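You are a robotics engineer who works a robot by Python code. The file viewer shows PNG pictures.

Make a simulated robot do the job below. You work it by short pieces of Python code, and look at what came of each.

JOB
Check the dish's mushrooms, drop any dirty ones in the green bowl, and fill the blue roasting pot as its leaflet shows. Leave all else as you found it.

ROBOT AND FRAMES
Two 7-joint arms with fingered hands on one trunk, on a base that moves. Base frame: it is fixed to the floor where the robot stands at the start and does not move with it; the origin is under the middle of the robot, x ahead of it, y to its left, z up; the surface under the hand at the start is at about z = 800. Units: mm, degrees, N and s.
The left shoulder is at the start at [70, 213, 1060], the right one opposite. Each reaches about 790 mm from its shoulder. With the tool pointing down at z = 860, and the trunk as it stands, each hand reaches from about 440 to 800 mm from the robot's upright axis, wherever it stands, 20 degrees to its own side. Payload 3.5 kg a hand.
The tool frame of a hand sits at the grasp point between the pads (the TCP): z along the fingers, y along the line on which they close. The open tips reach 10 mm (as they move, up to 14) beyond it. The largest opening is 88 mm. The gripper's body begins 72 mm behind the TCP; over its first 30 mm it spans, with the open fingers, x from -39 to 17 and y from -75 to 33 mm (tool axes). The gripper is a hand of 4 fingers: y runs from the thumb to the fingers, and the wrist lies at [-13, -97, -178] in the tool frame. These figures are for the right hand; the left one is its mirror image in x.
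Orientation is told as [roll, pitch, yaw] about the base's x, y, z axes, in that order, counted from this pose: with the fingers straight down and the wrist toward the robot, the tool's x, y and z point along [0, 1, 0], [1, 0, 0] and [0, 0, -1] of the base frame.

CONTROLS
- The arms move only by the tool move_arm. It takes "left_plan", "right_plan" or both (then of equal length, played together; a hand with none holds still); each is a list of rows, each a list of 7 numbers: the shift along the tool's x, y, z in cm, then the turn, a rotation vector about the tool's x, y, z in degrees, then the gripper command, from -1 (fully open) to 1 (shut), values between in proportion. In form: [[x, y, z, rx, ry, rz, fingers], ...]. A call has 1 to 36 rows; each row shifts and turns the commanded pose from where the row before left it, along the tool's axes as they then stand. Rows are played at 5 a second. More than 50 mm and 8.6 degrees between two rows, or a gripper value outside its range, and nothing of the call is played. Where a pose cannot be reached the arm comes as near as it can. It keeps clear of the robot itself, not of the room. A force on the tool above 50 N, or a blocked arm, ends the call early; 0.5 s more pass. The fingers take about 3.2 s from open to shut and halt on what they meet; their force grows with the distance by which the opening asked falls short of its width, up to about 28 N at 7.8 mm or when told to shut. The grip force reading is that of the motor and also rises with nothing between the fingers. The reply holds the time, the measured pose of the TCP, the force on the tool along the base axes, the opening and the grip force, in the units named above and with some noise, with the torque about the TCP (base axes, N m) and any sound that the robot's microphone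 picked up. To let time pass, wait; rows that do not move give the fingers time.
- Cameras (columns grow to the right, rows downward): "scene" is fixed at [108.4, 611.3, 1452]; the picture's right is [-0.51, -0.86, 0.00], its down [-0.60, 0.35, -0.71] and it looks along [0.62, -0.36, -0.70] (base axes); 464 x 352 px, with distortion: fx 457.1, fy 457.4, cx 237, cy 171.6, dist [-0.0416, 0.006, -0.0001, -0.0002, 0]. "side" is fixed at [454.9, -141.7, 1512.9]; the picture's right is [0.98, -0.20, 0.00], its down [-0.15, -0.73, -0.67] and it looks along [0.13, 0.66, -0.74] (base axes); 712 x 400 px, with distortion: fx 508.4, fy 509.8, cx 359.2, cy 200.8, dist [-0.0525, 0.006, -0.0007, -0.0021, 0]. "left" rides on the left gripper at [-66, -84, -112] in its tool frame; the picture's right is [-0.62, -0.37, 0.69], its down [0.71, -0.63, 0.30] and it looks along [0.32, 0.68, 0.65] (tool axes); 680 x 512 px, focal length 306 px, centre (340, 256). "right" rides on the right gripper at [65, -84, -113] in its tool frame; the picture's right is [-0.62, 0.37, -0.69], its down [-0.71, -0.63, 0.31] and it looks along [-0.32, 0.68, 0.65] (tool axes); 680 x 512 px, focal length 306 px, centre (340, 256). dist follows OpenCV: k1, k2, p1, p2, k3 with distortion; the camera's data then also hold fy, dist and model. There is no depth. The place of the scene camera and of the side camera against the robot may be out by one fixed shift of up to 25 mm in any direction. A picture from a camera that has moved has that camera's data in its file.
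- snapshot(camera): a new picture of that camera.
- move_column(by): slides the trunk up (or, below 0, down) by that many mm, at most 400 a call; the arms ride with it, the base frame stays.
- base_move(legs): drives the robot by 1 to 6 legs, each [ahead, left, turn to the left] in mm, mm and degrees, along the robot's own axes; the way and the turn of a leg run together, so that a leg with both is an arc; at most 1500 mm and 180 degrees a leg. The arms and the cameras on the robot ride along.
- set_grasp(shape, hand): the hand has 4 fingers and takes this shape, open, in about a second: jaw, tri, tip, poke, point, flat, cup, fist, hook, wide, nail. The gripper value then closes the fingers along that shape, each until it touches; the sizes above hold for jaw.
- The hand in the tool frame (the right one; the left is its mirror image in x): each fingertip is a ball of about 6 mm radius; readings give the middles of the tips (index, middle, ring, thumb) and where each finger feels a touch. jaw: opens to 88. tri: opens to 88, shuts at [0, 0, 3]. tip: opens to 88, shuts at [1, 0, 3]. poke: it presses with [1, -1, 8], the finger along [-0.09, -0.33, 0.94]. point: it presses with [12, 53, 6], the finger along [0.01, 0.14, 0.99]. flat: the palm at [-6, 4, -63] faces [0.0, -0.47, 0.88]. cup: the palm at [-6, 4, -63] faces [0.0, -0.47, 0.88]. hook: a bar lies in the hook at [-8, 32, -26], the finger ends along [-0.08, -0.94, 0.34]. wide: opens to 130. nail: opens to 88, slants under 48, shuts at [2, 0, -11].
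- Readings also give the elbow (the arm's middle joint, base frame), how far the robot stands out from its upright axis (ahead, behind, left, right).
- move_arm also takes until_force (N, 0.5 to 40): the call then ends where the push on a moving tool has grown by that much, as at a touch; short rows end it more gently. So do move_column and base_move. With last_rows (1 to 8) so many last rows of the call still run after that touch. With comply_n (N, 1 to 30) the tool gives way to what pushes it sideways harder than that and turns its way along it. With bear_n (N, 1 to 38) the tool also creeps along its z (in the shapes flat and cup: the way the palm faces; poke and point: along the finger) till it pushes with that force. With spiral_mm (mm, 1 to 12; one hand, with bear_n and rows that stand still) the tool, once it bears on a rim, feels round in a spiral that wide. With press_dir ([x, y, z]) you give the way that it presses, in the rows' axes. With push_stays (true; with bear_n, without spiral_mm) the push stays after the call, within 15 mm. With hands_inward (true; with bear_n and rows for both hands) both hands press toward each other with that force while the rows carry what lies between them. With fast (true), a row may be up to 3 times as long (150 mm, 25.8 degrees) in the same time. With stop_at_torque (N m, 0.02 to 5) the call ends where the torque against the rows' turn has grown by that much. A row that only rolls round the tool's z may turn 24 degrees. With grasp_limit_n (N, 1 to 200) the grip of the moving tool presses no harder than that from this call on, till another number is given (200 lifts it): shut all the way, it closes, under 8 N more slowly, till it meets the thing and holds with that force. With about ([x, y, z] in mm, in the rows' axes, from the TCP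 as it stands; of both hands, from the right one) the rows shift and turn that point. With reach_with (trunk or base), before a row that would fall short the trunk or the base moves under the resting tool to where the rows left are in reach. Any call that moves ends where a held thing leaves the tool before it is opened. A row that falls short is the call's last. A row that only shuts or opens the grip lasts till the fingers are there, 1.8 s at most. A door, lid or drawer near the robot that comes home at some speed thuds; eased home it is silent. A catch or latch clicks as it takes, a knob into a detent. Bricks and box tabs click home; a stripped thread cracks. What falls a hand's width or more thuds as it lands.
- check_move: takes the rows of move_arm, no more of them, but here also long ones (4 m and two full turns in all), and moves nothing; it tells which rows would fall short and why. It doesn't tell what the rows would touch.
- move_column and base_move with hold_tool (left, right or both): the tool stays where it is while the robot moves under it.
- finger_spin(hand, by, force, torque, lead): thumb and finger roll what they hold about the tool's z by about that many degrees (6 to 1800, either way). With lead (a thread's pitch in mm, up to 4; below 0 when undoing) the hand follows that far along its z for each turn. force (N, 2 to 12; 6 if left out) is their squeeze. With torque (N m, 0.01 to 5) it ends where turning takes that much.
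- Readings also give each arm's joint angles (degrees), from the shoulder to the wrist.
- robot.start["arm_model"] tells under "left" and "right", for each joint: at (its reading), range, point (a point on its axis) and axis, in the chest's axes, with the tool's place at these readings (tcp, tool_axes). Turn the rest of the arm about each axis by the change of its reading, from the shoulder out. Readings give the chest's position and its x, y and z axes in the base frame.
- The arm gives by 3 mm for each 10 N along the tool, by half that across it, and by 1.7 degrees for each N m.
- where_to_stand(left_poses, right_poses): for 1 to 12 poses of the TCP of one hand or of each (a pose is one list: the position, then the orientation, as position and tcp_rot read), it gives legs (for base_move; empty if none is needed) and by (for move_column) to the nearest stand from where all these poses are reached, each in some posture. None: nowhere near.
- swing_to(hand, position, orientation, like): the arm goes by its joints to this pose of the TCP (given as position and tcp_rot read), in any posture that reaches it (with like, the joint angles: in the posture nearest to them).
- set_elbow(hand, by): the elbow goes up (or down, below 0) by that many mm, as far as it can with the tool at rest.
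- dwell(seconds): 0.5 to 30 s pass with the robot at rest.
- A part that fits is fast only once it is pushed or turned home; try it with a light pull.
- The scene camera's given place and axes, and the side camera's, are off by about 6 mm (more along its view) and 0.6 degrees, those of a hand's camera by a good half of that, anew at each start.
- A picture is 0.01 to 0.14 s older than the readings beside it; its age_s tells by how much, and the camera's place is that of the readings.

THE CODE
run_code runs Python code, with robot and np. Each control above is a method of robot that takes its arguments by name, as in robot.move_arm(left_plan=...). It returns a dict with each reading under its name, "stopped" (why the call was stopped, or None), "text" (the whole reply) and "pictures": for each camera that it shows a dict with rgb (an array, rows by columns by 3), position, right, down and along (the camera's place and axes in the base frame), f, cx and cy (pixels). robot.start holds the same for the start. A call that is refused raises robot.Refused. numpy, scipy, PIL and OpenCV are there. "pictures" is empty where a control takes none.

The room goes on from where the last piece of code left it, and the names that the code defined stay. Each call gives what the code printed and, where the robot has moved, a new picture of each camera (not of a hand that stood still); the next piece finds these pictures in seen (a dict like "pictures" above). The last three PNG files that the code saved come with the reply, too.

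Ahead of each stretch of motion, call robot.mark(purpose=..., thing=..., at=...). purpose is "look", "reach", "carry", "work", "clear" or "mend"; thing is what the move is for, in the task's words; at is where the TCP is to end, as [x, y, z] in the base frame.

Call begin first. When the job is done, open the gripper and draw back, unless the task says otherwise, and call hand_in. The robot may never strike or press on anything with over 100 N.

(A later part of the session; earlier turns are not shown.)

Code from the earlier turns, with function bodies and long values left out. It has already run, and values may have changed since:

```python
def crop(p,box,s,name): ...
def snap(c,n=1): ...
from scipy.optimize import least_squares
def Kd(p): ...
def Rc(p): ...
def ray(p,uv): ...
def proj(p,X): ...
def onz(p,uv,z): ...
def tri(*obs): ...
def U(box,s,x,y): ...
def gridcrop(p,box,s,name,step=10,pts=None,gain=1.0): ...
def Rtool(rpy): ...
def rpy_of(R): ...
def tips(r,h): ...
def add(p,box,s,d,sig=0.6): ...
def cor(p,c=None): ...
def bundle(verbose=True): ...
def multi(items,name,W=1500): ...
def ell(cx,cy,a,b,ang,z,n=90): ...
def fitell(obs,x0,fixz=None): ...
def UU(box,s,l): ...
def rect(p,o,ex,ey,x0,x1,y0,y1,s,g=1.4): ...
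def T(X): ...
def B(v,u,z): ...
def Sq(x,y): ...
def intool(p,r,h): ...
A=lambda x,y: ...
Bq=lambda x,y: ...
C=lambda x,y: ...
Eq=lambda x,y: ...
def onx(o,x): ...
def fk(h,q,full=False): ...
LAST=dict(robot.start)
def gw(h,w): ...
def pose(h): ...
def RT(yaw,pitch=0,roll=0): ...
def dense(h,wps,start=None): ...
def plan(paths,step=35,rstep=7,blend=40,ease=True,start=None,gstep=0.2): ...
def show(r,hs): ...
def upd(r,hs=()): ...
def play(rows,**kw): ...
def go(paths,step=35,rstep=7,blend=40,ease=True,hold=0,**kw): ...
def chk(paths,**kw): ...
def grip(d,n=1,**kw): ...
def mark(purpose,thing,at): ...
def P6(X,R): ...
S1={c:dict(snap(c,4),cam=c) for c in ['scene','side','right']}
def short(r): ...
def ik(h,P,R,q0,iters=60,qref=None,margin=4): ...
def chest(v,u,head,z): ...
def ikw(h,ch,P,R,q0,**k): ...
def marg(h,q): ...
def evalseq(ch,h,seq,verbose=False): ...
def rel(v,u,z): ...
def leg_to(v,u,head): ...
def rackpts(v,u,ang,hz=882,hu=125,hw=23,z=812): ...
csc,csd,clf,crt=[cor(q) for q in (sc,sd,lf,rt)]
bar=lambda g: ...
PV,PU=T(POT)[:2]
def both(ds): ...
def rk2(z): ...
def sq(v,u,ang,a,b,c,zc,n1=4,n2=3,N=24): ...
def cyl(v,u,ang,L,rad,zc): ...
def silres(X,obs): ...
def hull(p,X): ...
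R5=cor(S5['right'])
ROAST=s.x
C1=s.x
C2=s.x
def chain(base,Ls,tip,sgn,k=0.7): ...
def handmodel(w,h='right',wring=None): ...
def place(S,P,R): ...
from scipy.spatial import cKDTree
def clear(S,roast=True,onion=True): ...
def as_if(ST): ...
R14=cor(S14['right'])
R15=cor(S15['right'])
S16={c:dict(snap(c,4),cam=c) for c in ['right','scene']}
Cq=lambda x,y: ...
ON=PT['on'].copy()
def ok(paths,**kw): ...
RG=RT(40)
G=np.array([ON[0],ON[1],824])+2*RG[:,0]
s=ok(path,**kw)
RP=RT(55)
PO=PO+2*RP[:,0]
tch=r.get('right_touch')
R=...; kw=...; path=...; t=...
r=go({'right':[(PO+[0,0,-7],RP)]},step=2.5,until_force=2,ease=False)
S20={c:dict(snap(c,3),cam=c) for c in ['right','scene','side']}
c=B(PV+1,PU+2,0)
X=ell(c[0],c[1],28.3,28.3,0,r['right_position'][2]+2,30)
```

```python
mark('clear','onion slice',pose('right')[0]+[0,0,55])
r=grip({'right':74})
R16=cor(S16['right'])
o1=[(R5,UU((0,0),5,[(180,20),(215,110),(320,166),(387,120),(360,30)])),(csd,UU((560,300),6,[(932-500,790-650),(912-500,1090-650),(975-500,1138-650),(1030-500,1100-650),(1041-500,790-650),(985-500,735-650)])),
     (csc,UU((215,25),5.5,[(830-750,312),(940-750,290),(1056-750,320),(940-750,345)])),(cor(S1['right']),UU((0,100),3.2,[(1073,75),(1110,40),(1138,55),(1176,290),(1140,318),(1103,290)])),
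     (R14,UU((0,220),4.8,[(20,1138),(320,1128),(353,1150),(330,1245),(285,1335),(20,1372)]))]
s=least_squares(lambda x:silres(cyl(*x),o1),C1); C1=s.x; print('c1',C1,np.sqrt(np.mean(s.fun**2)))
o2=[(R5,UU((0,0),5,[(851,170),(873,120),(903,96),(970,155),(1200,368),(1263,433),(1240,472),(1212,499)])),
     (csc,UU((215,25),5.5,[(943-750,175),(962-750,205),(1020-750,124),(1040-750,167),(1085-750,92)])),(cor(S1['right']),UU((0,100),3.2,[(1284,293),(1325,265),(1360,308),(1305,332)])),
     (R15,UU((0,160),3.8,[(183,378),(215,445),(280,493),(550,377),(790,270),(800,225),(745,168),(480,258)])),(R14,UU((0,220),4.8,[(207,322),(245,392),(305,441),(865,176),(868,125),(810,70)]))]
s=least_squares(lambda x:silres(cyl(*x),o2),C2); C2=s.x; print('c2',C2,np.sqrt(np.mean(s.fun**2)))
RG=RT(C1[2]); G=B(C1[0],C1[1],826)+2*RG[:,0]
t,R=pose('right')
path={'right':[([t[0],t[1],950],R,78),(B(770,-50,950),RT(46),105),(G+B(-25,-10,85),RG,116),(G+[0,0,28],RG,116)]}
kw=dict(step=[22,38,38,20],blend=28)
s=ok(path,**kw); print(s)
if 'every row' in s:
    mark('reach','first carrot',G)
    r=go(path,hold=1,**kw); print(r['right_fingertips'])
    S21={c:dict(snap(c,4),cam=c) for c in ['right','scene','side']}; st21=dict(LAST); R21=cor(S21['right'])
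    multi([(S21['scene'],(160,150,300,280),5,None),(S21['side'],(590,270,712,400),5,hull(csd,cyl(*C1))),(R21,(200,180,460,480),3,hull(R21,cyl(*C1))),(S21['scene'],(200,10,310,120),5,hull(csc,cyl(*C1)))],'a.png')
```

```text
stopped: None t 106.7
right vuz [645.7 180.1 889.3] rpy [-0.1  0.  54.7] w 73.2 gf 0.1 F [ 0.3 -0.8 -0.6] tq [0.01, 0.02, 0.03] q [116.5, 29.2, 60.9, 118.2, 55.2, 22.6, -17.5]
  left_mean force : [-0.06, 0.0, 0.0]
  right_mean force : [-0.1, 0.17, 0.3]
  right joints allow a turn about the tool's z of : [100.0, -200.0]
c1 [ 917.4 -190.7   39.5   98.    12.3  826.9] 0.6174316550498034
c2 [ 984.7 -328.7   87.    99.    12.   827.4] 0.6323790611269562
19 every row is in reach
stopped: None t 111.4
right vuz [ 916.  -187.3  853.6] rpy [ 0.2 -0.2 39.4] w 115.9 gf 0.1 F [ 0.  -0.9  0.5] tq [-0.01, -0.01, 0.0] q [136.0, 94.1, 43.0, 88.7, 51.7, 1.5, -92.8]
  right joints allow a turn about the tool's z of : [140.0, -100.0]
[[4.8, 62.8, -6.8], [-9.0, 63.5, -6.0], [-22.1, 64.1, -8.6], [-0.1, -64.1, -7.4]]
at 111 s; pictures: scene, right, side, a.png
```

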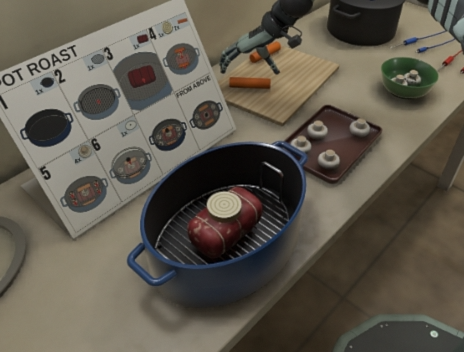

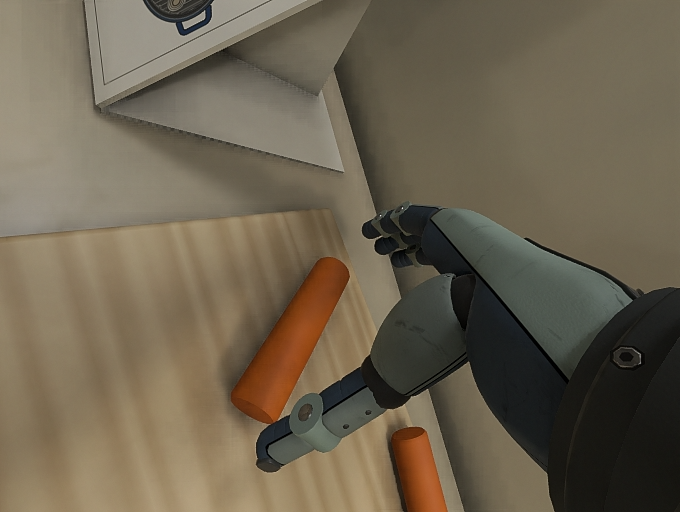

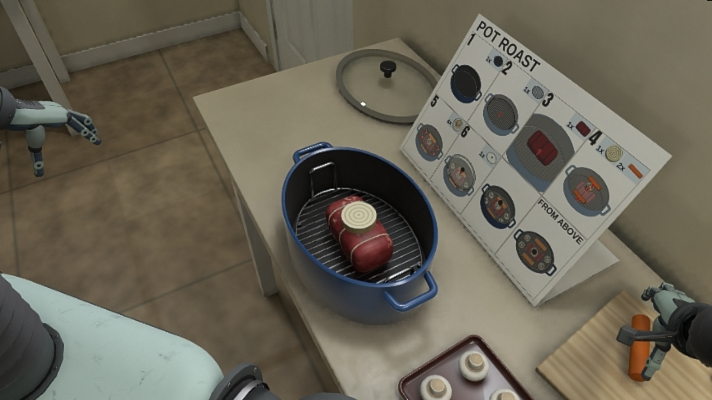

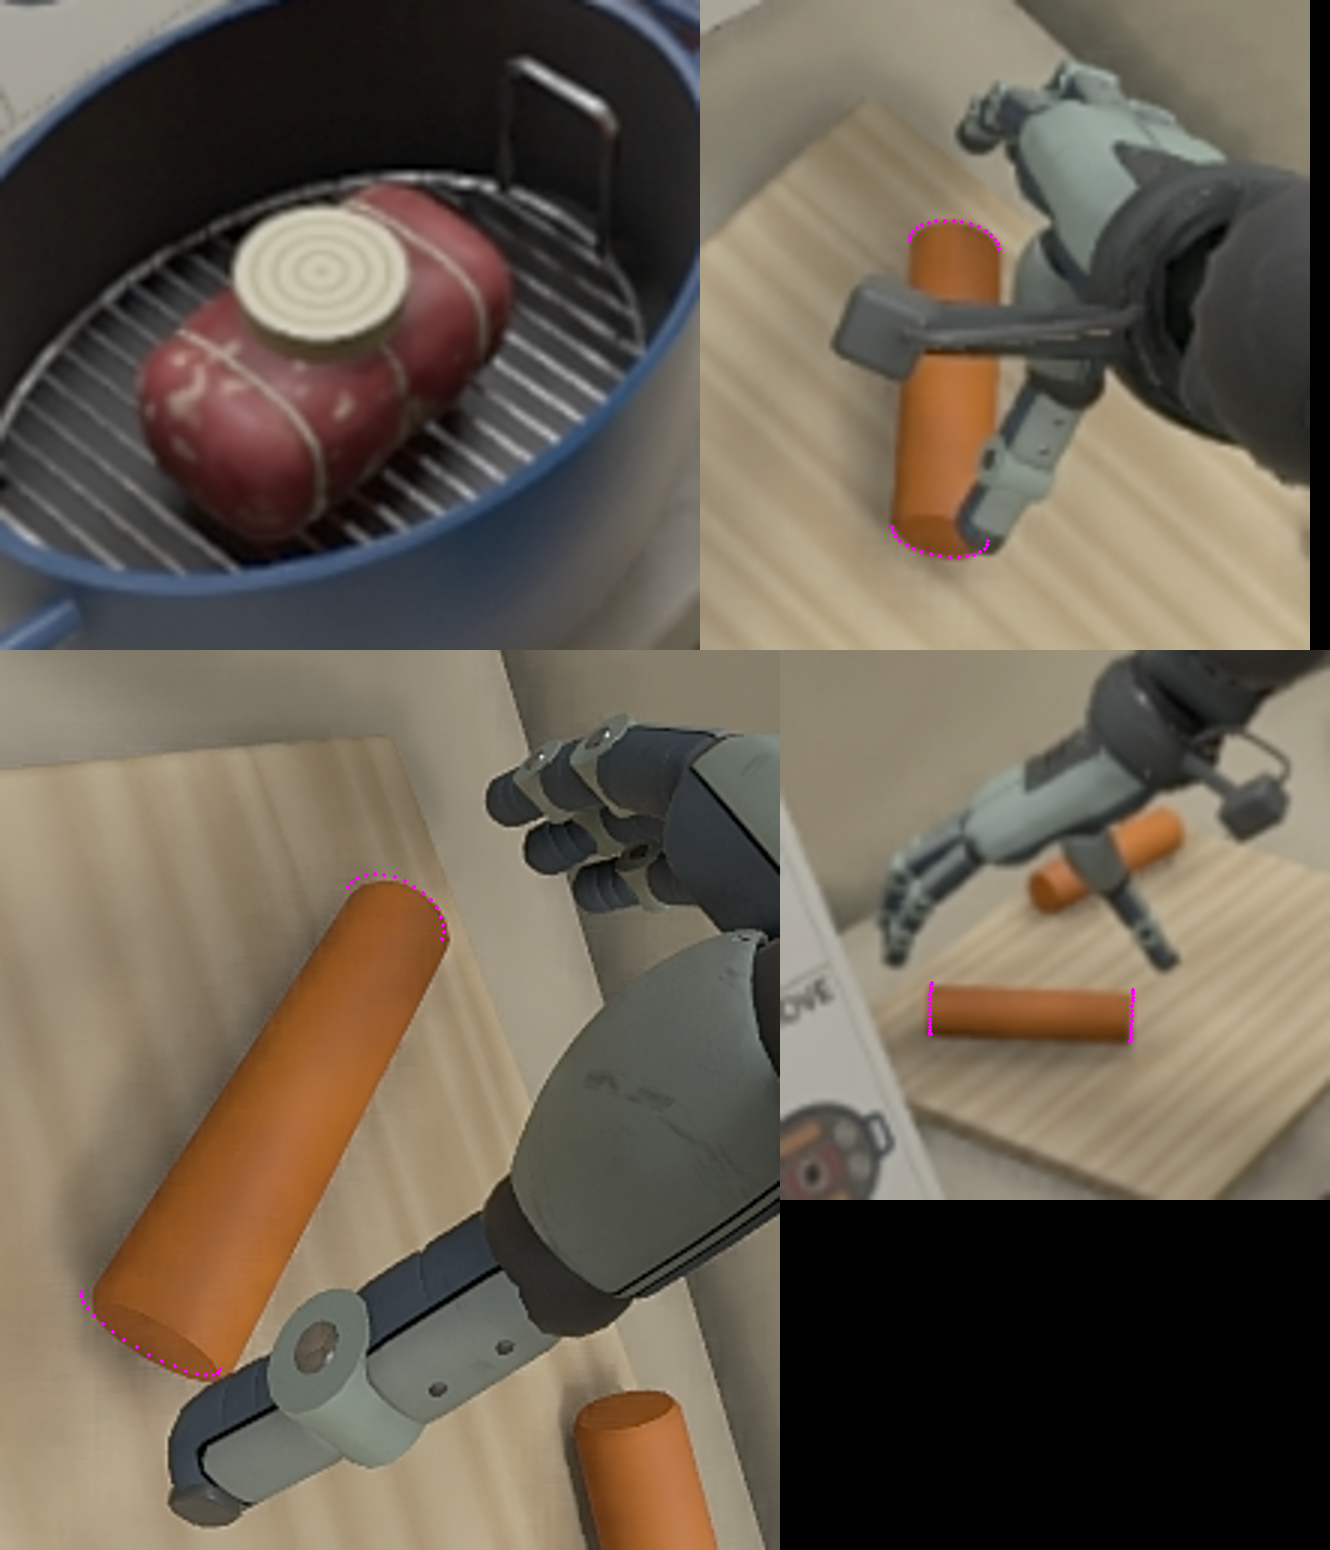

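```python
G=B(C1[0],C1[1],826.3)+1.2*RG[:,0]
r=go({'right':[(G,RG,112)]},step=9)
assert not short(r)
r=grip({'right':86},n=3,grasp_limit_n=9); print(r['right_fingertips'])
tch=r.get('right_touch')
if tch and tch[3] is not None:
    mark('carry','first carrot',B(PV+65,PU+2,832))
    t,R=pose('right'); ZC=t[2]
    r=go({'right':[(t+[0,0,20],R)]},step=10); print(r['right_fingertips'])
S22={c:dict(snap(c,4),cam=c) for c in ['right','scene','side']}; st22=dict(LAST); R22=cor(S22['right'])
X=cyl(*C1)+pose('right')[0]-t
HM=place(handmodel(97,wring=92),*pose('right'))[:,:3]
multi([(S22['side'],(590,270,712,400),6,proj(csd,HM)),(R22,(200,180,460,480),2.9,hull(R22,X)),(S22['scene'],(200,10,310,120),6,proj(csc,HM))],'a.png')
```

```text
stopped: None t 112.8
right vuz [ 917.4 -191.1  826.9] rpy [ 0.2 -0.2 39.4] w 113.6 gf 0.0 F [0.  0.1 0.4] tq [-0.01, -0.02, -0.01] q [133.2, 93.5, 38.7, 87.8, 44.6, 0.4, -92.8]
  right joints allow a turn about the tool's z of : [130.0, -90.0]
stopped: None t 114.3
right vuz [ 916.1 -190.8  828.8] rpy [-0.1  0.  39.4] w 96.4 gf 8.9 F [-0.9 -0.5  2.2] tq [0.09, -0.05, 0.01] q [133.3, 93.3, 38.8, 87.7, 45.0, 0.4, -92.7]
  left_mean force : [0.19, 0.04, -0.05]
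  right_mean force : [0.07, -0.06, 1.34]
  right_touch : [[4.7, 50.7, -6.6], [-9.5, 50.6, 0.4], None, [0.8, -49.5, -9.3]]
  right joints allow a turn about the tool's z of : [130.0, -90.0]
[[5.1, 55.9, -0.8], [-10.7, 55.2, 0.7], [-23.0, 46.8, 0.1], [1.8, -54.2, -1.1]]
stopped: None t 115.4
right vuz [ 917.  -191.9  847.2] rpy [ 0.2  0.3 39.5] w 95.1 gf 8.4 F [ 0.3 -0.7 -0.7] tq [0.04, 0.06, 0.0] q [135.3, 93.8, 41.9, 88.0, 50.3, 0.9, -93.1]
  right_touch : [[4.5, 50.9, -5.9], [-8.8, 50.7, 2.2], None, [1.6, -49.0, -8.8]]
  right joints allow a turn about the tool's z of : [130.0, -100.0]
[[5.1, 55.9, -0.8], [-9.1, 55.1, 2.1], [-23.0, 46.8, 0.1], [-0.5, -53.7, -0.6]]
at 115 s; pictures: scene, right, side, a.png
```

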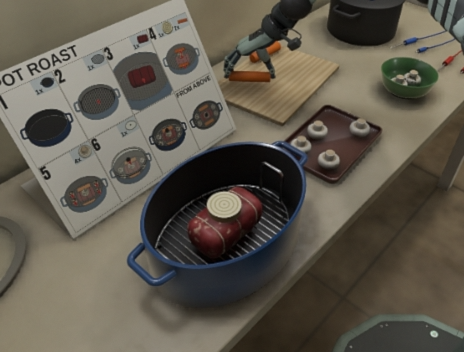

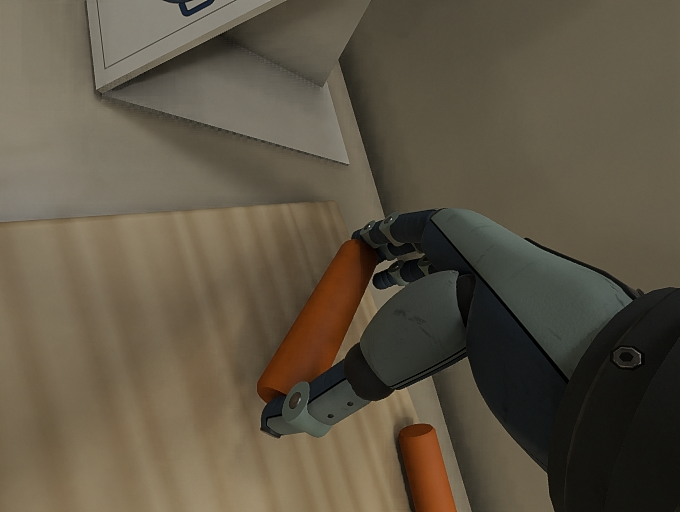

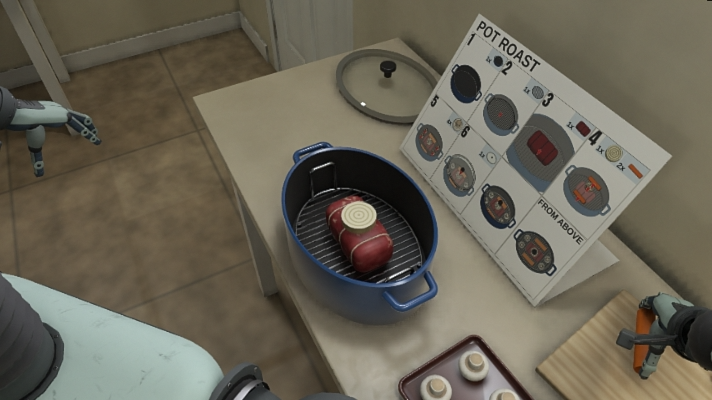

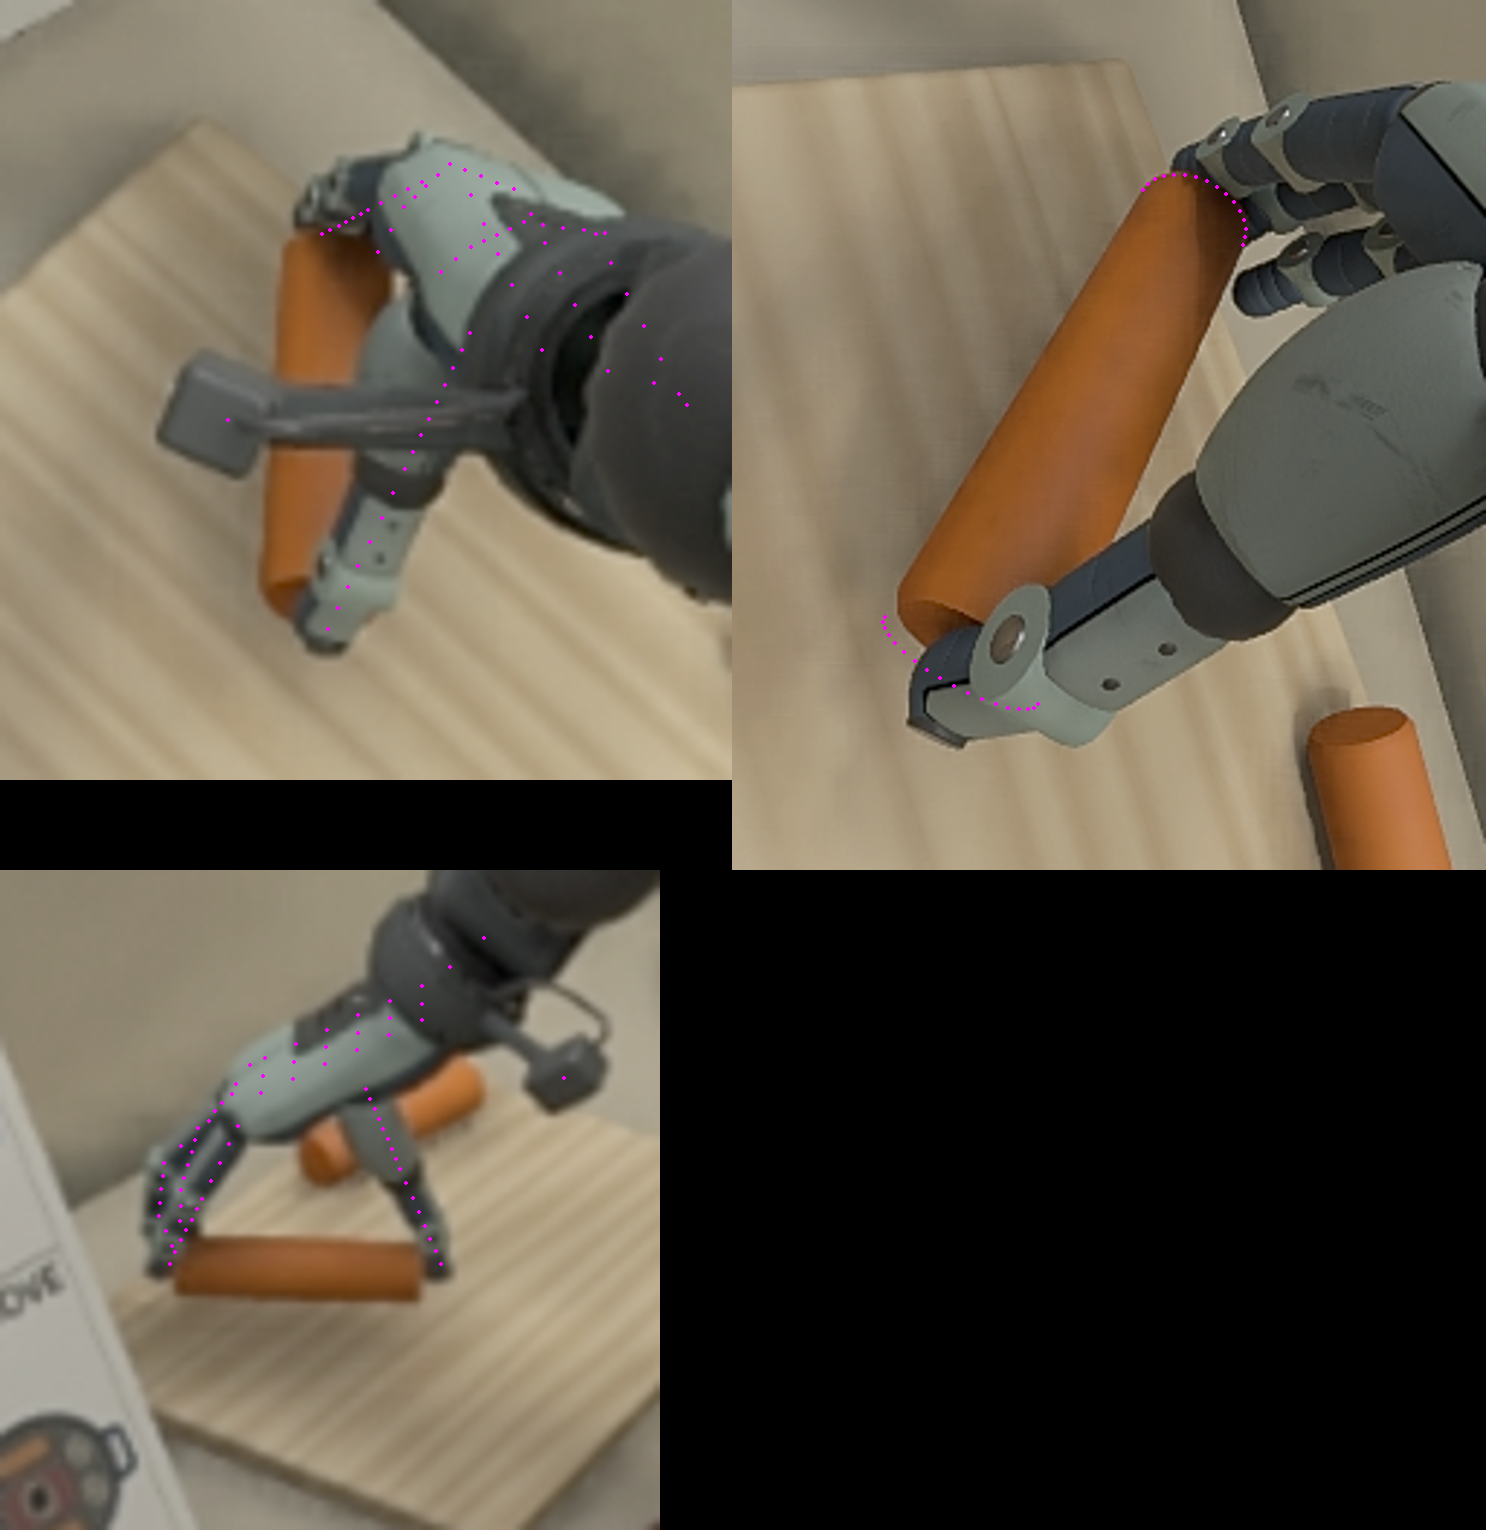

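```python
CT=np.array([-2.2,1,2.3])
Hc=handmodel(108,wring=108)
for dv in(64,66,68):
    for du in(0,-4):
        best=[]
        for rol in range(-20,1,2):
            R=RT(90,0,rol); P=B(PV+dv,PU+du,831)-R@CT; c=clear(place(Hc,P,R)); best.append((min(c.values()),rol,c))
        print(dv,du,max(best,key=lambda x:x[0]))
RP=RT(90,0,-11); PC=B(PV+65,PU-1,831)-RP@CT
for dz in(0,20,40,60,80): print(dz,clear(place(Hc,PC+[0,0,dz],RP)))
t,R=pose('right')
path={'right':[(t+B(-30,-10,60),R),(B(775,-50,960),RT(62,0,-5)),(PC+[0,0,130],RP),(PC+[0,0,95],RP)]}
kw=dict(step=[20,30,30,15],blend=28)
s=ok({'right':path['right']+[(PC-[0,0,5],RP)]}); print(s)
if 'every row' in s:
    r=go(path,**kw)
    S23={c:dict(snap(c,3),cam=c) for c in ['right','scene','side']}; st23=dict(LAST); R23=cor(S23['right'])
    t,R=pose('right'); cc=T(t+R@CT); print(cc-[PV,PU,0]); X=cyl(cc[0],cc[1],90,98,12.3,cc[2])
    multi([(S23['scene'],(120,90,320,270),3.7,hull(csc,X)),(R23,(200,160,460,480),2.6,hull(R23,X)),(S23['side'],(300,120,480,300),3.5,hull(csd,X))],'a.png')
```

```text
64 0 (5.9, -10, {'wall': 5.9, 'handle': 35.5, 'roast': 6.7, 'onion': 8.7})
64 -4 (6.8, -8, {'wall': 6.8, 'handle': 36.3, 'roast': 7.8, 'onion': 10.3})
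66 0 (4.8, -14, {'wall': 4.8, 'handle': 30.6, 'roast': 5.4, 'onion': 5.0})
66 -4 (5.7, -12, {'wall': 5.7, 'handle': 31.0, 'roast': 6.7, 'onion': 6.8})
68 0 (3.4, -16, {'wall': 3.4, 'handle': 28.1, 'roast': 5.7, 'onion': 3.8})
68 -4 (4.2, -14, {'wall': 4.2, 'handle': 28.3, 'roast': 7.0, 'onion': 6.0})
0 {'wall': 5.5, 'handle': 33.7, 'roast': 6.7, 'onion': 8.1}
20 {'wall': 5.5, 'handle': 51.9, 'roast': 13.6, 'onion': 18.1}
40 {'wall': 5.5, 'handle': 59.8, 'roast': 20.5, 'onion': 28.9}
60 {'wall': 5.5, 'handle': 59.6, 'roast': 30.3, 'onion': 40.0}
80 {'wall': 10.2, 'handle': 64.7, 'roast': 44.5, 'onion': 49.4}
20 every row is in reach
stopped: None t 120.9
right vuz [705.3 174.  925.8] rpy [-11.3   0.5  90.2] w 96.1 gf 8.8 F [-0.7 -0.1 -0.6] tq [-0.03, 0.01, 0.02] q [119.4, 41.7, 59.6, 109.2, 41.4, 4.1, -73.7]
  right_touch : [[5.1, 51.3, -6.7], [-9.7, 50.1, 2.6], None, [-0.4, -49.1, -9.0]]
  right joints allow a turn about the tool's z of : [130.0, -160.0]
[ 62.3  -1.5 924. ]
at 121 s; pictures: scene, right, side, a.png
```

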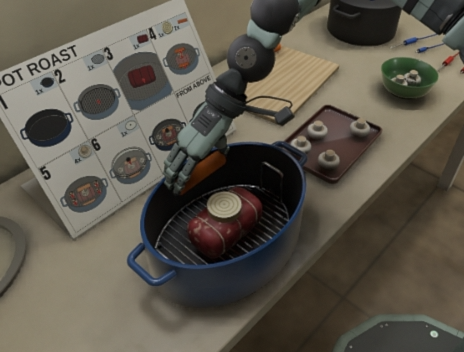

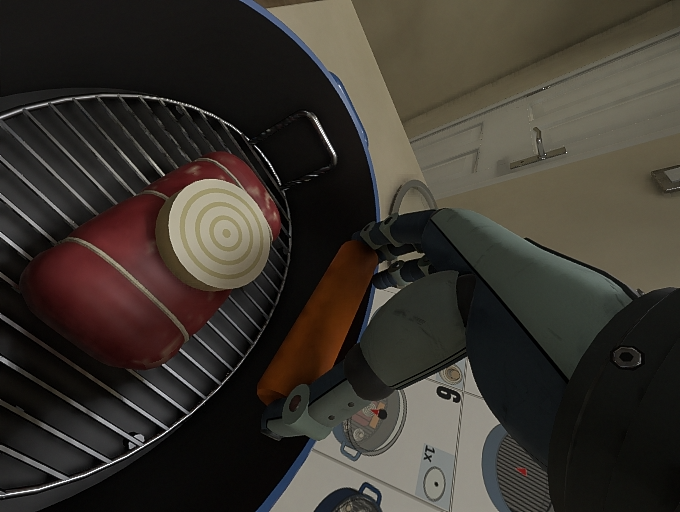

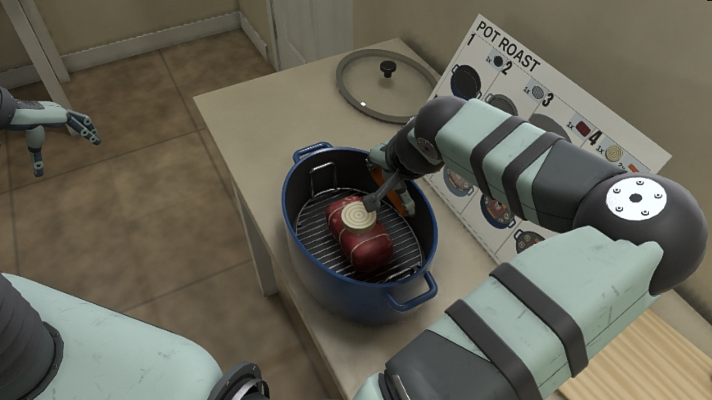

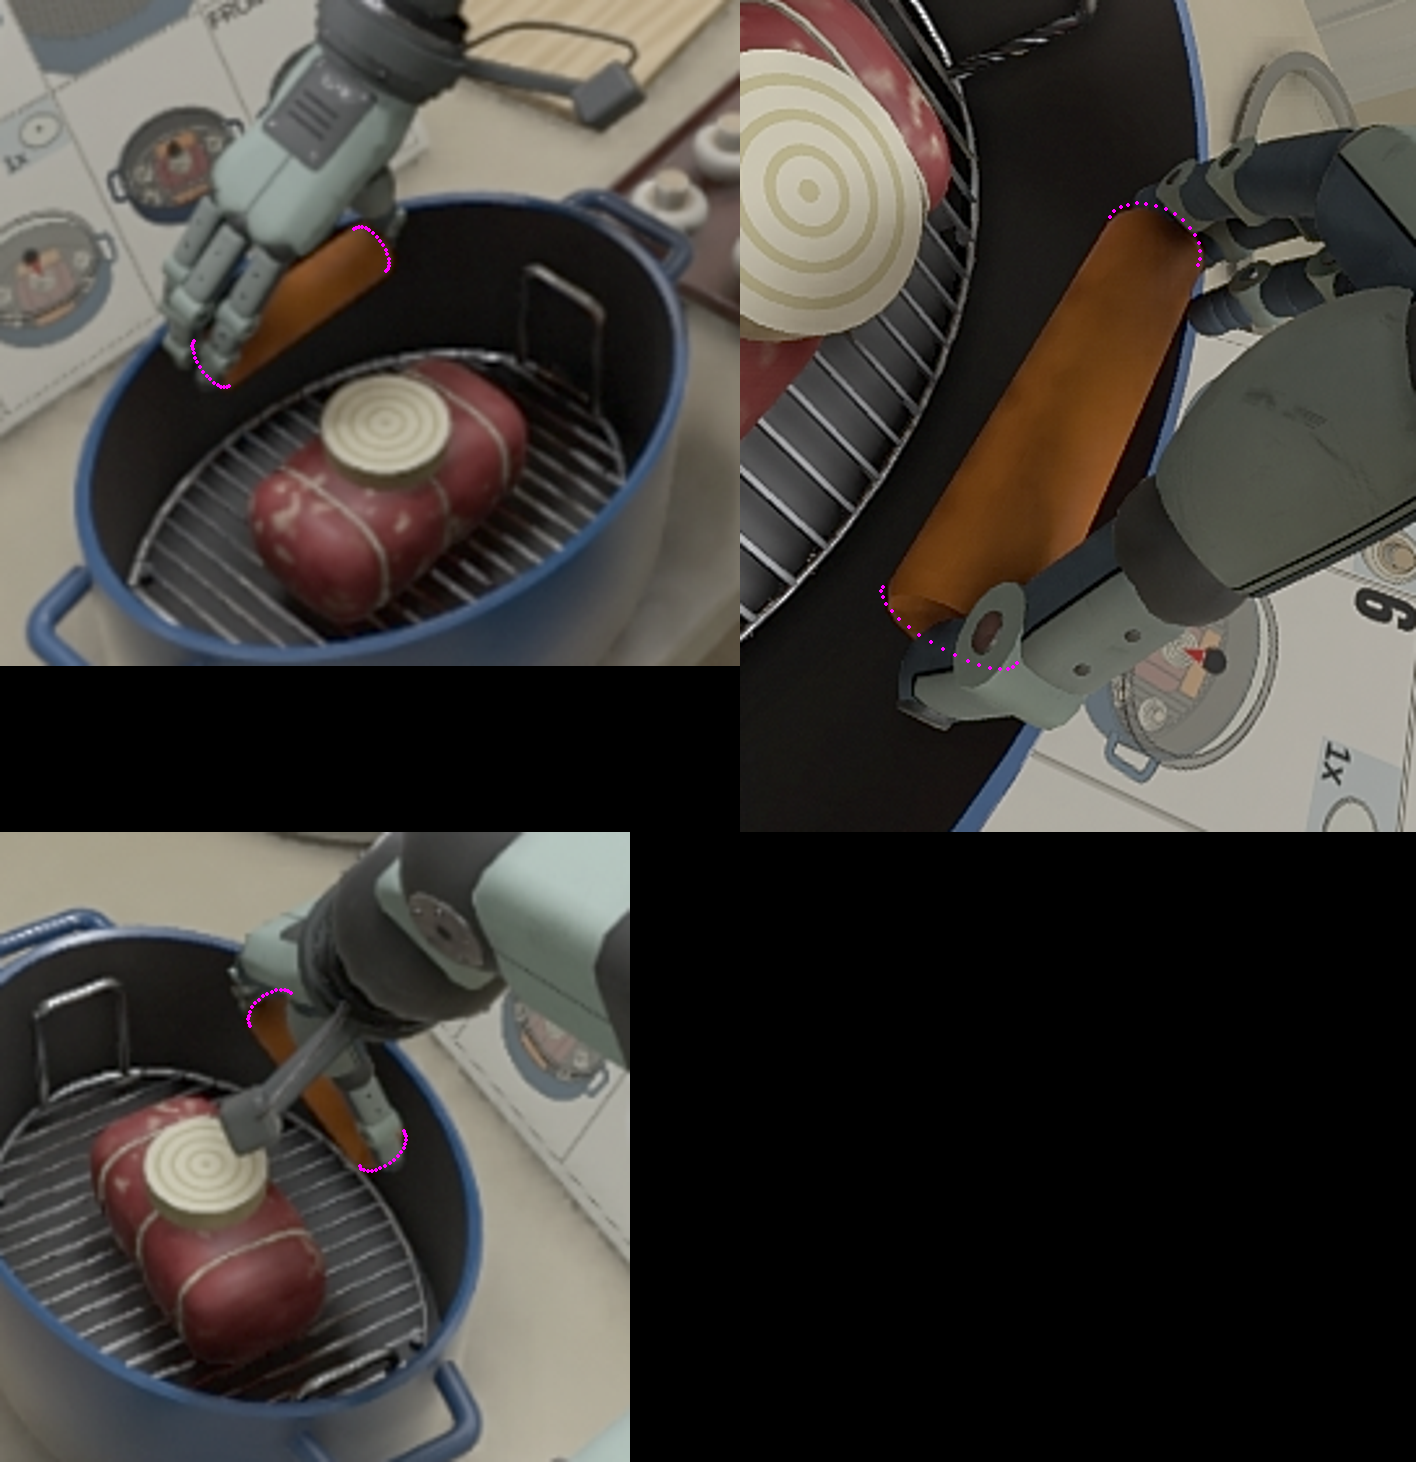

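```python
X,e=tri((csc,U((120,90),3.7,385,423)),(csd,U((300,120),3.5,207,1164-832)),(R23,U((200,160),2.6,808-740,190))); print('onion',T(X)-[PV,PU,0],e)
RP=RT(90,0,-9); PC=B(PV+65,PU-1,831)-RP@CT
r=go({'right':[(PC+[0,0,8],RP),(PC+[0,0,-5],RP)]},step=[5,2.5],until_force=2.5,ease=False,blend=0)
S24={c:dict(snap(c,3),cam=c) for c in ['right','scene','side']}; st24=dict(LAST); R24=cor(S24['right'])
t,R=pose('right'); cc=T(t+R@CT); print(cc-[PV,PU,0]); X=cyl(cc[0],cc[1],90,98,12.3,cc[2])
multi([(S24['scene'],(140,110,300,270),4.6,hull(csc,X),1.8),(R24,(160,160,460,480),2.5,hull(R24,X),1.8),(S24['side'],(300,140,460,300),4.5,hull(csd,X),1.8)],'a.png')
```

```text
onion [  3.6   1.9 893. ] [0.6, 0.2, 0.5]
stopped: stopped in row 23 (right hand): the force on the tool changed by as much as was asked; the commanded pose now lies on the row's line, as far along as the tool got t 126.1
right vuz [709.1 175.2 833.2] rpy [-9.  -0.5 90.1] w 95.8 gf 9.2 F [0.4 1.  0.3] tq [0.01, 0.04, 0.01] q [106.0, 41.6, 55.8, 105.0, 29.3, 10.6, -81.3]
  right_touch : [[5.2, 50.8, -6.0], [-9.3, 50.2, 0.3], None, [0.8, -49.8, -8.9]]
  right joints allow a turn about the tool's z of : [150.0, -160.0]
  stopped in row 23 (right hand) : the force on the tool changed by as much as was asked; the commanded pose now lies on the row's line, as far along as the tool got
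[ 66.1  -0.2 831.3]
at 126 s; pictures: scene, right, side, a.png
```

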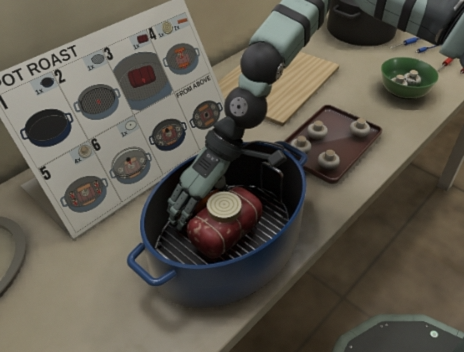

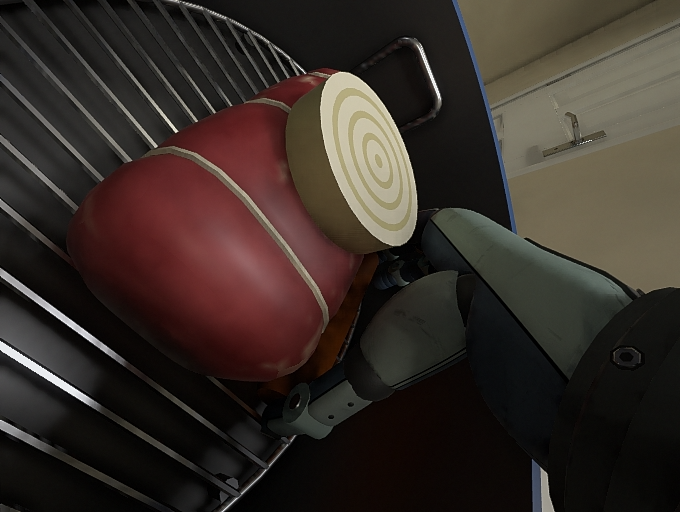

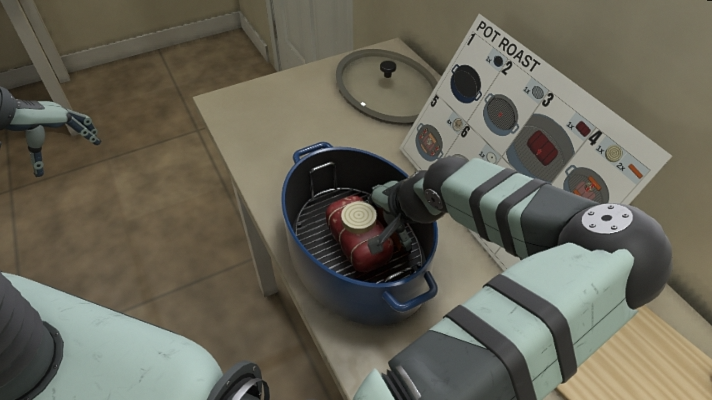

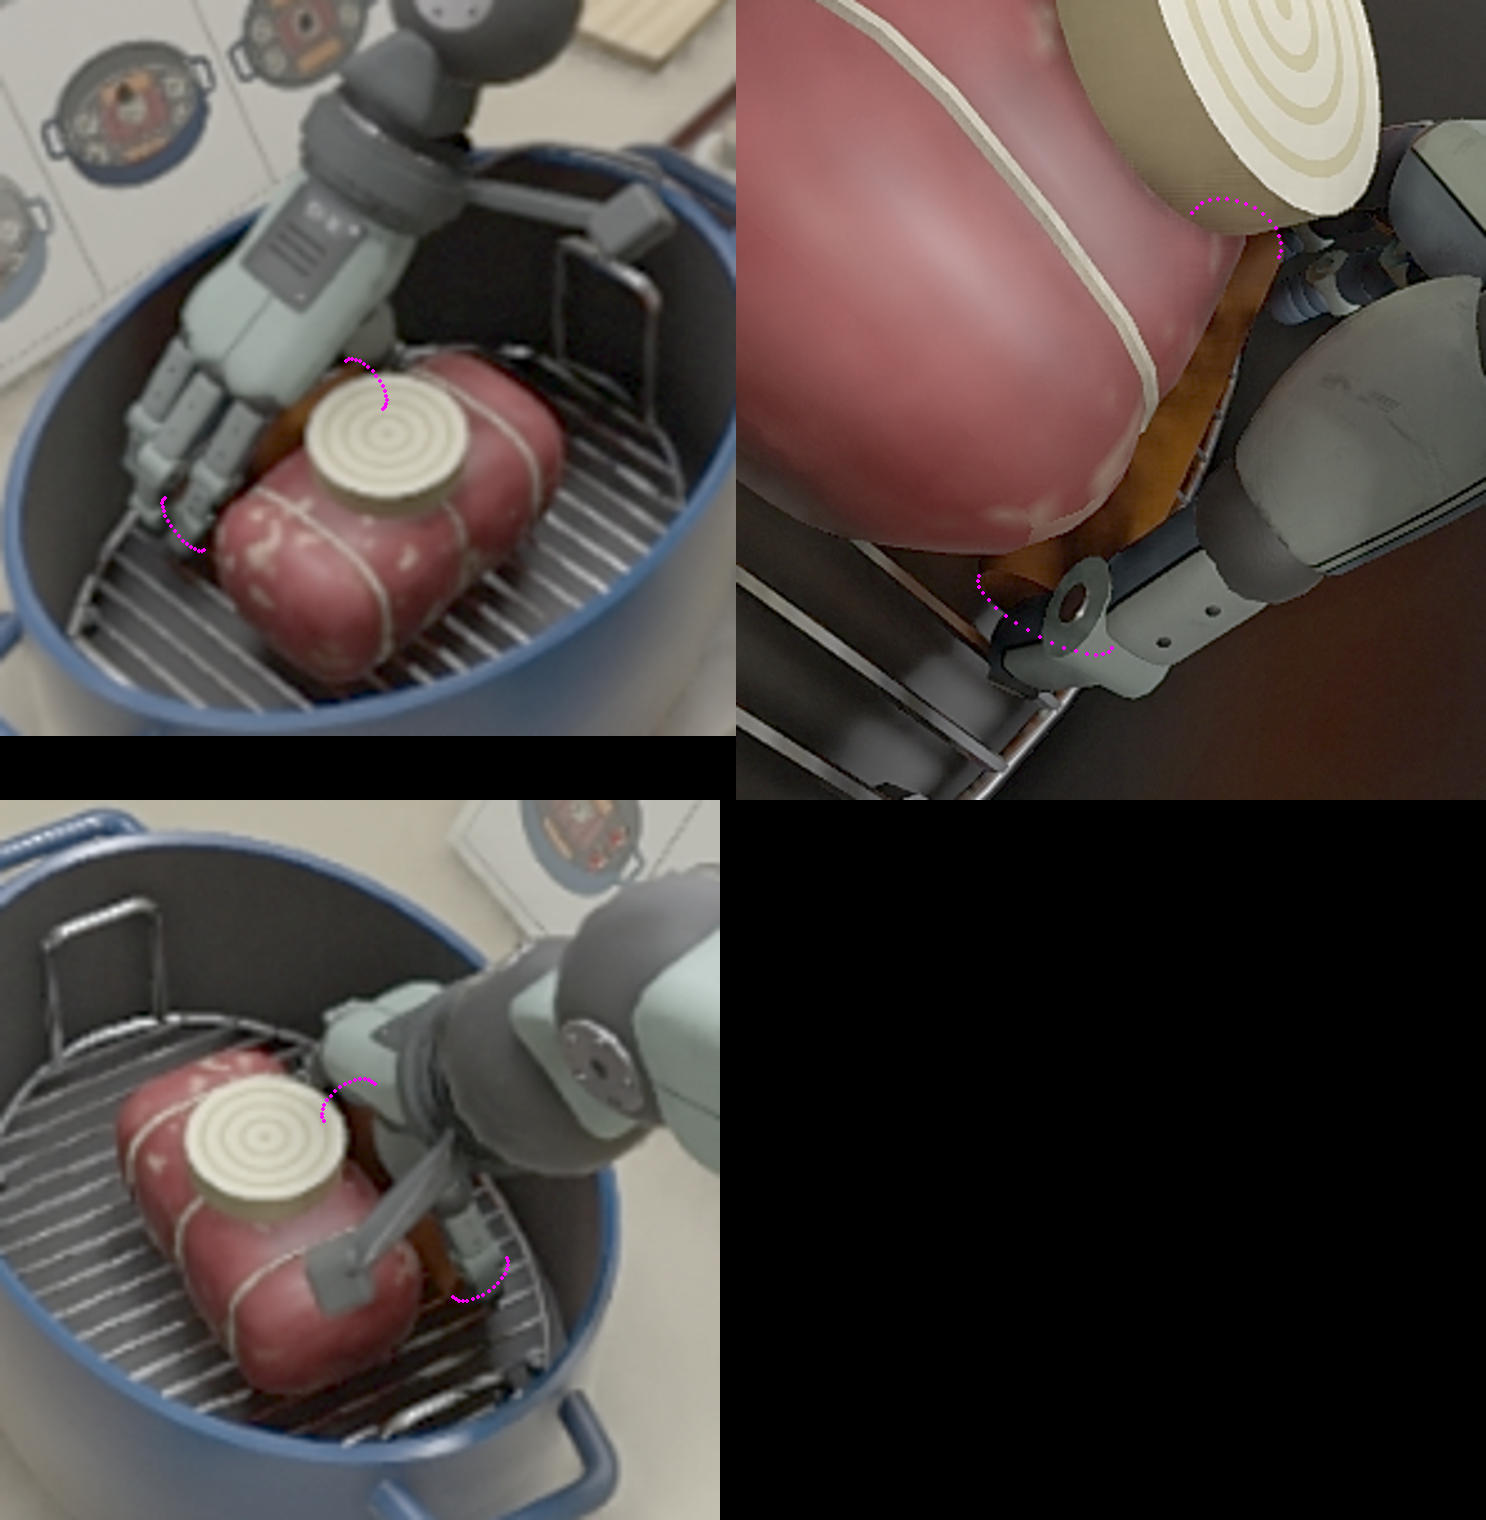

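```python
mark('clear','first carrot',pose('right')[0]+[0,0,110])
r=grip({'right':109})
RG=RT(C2[2],0,-12); G=B(C2[0],C2[1],826)-RG@np.array([-1.7,0,0.5])
t,R=pose('right')
path={'right':[(t+B(-2,0,30),R),(t+B(-6,0,118),R),(B(790,-110,950),RT(88,0,-10),114),(G+B(-15,0,75),RG,116),(G+[0,0,28],RG,116)]}
kw=dict(step=[12,24,40,40,20],blend=25)
s=ok({'right':path['right']+[(G,RG)]},**kw); print(s)
if 'every row' in s and not r.get('right_touch'):
    mark('reach','second carrot',G)
    r=go(path,**kw); print(r['right_fingertips'],T(G))
    S25={c:dict(snap(c,4),cam=c) for c in ['right','scene','side']}; st25=dict(LAST); R25=cor(S25['right'])
    multi([(S25['scene'],(160,150,300,280),5,hull(csc,X)),(S25['side'],(300,160,450,290),5,hull(csd,X)),(R25,(200,180,460,480),3,hull(R25,cyl(*C2))),(S25['scene'],(220,0,330,100),5,hull(csc,cyl(*C2)))],'a.png')
```

```text
stopped: None t 127.5
right vuz [709.1 175.2 833.3] rpy [-9.  -0.5 90.1] w 110.3 gf 0.2 F [-0.2  0.8 -0.2] tq [0.02, 0.0, -0.02] q [106.0, 41.6, 55.8, 105.0, 29.3, 10.6, -81.3]
  left_mean force : [0.09, -0.05, -0.03]
  right_mean force : [-0.15, -0.06, -0.03]
  right joints allow a turn about the tool's z of : [150.0, -160.0]
Traceback (most recent call last):
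  File "code52", line 8, in <module>
    s=ok({'right':path['right']+[(G,RG)]},**kw); print(s)
  File "code44", line 3, in ok
    rows,_=plan(paths,**kw)
           ~~~~^^^^^^^^^^^^
  File "code10", line 22, in plan
    st_=step[i] if hasattr(step,'__len__') else step
        ~~~~^^^
IndexError: list index out of range
at 128 s; pictures: scene, right, side
```

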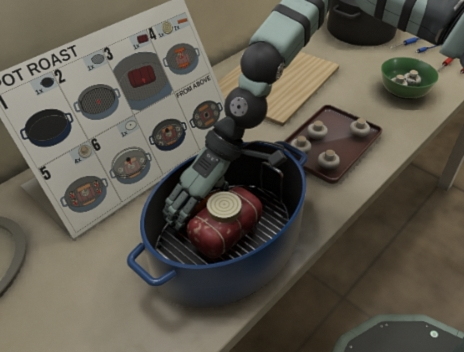

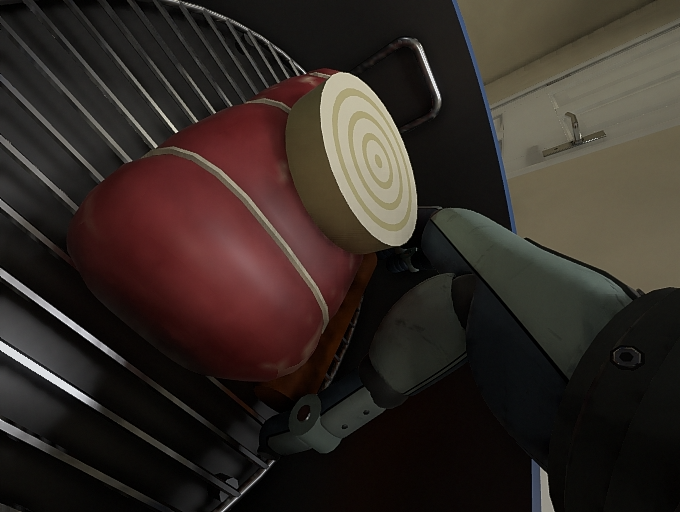

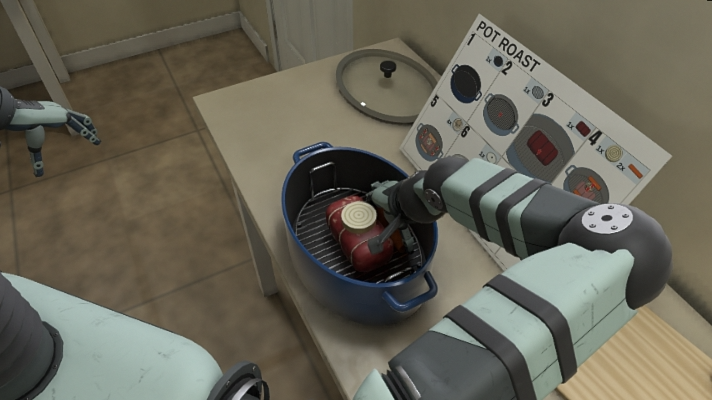

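```python
s=ok({'right':path['right']+[(G,RG)]},step=kw['step']+[20],blend=25); print(s)
if 'every row' in s and not r.get('right_touch'):
    mark('reach','second carrot',G)
    r=go(path,**kw); print(r['right_fingertips'],T(G))
    S25={c:dict(snap(c,4),cam=c) for c in ['right','scene','side']}; st25=dict(LAST); R25=cor(S25['right'])
    multi([(S25['scene'],(160,150,300,280),5,hull(csc,X)),(S25['side'],(300,160,450,290),5,hull(csd,X)),(R25,(200,180,460,480),3,hull(R25,cyl(*C2))),(S25['scene'],(220,0,330,100),5,hull(csc,cyl(*C2)))],'a.png')
```

```text
26 right hand would fall short: row 26 (row 26: the arm is stretched; short by 9.0 mm and 0.0 degrees; the last pose is in reach with the trunk moved by -50.0 mm; with reach
at 128 s; pictures: scene, side
```

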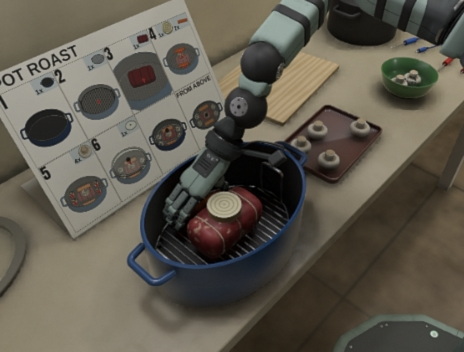

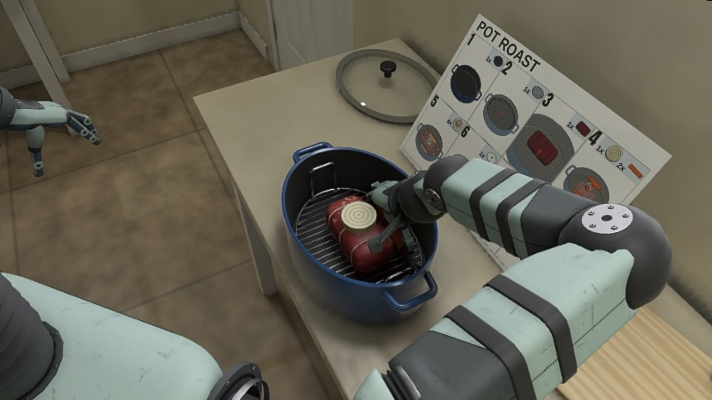

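```python
RG=RT(C2[2],0,-22); G=B(C2[0],C2[1],826)-RG@np.array([-1.7,0,0.5])
path={'right':[(t+B(-2,0,30),R),(t+B(-6,0,118),R),(B(790,-110,950),RT(88,0,-15),114),(G+B(-15,0,75),RG,116),(G+[0,0,28],RG,116)]}
s=ok({'right':path['right']+[(G+B(5,0,-4),RG)]},step=kw['step']+[20],blend=25); print(s)
if 'every row' in s:
    mark('reach','second carrot',G)
    r=go(path,**kw); print(r['right_fingertips'],T(G))
    S25={c:dict(snap(c,4),cam=c) for c in ['right','scene','side']}; st25=dict(LAST); R25=cor(S25['right'])
    multi([(S25['scene'],(160,150,300,280),5,hull(csc,X)),(S25['side'],(300,160,450,290),5,hull(csd,X)),(R25,(200,180,460,480),3,hull(R25,cyl(*C2))),(S25['scene'],(220,0,330,100),5,hull(csc,cyl(*C2)))],'a.png')
```

```text
26 right hand would fall short: row 23, 24, 25, 26 (row 23: joint 3 at its end (1 is at the shoulder); short by 15.0 mm and 0.0 degrees; another posture of the arm reaches t
at 128 s; pictures: scene, side
```

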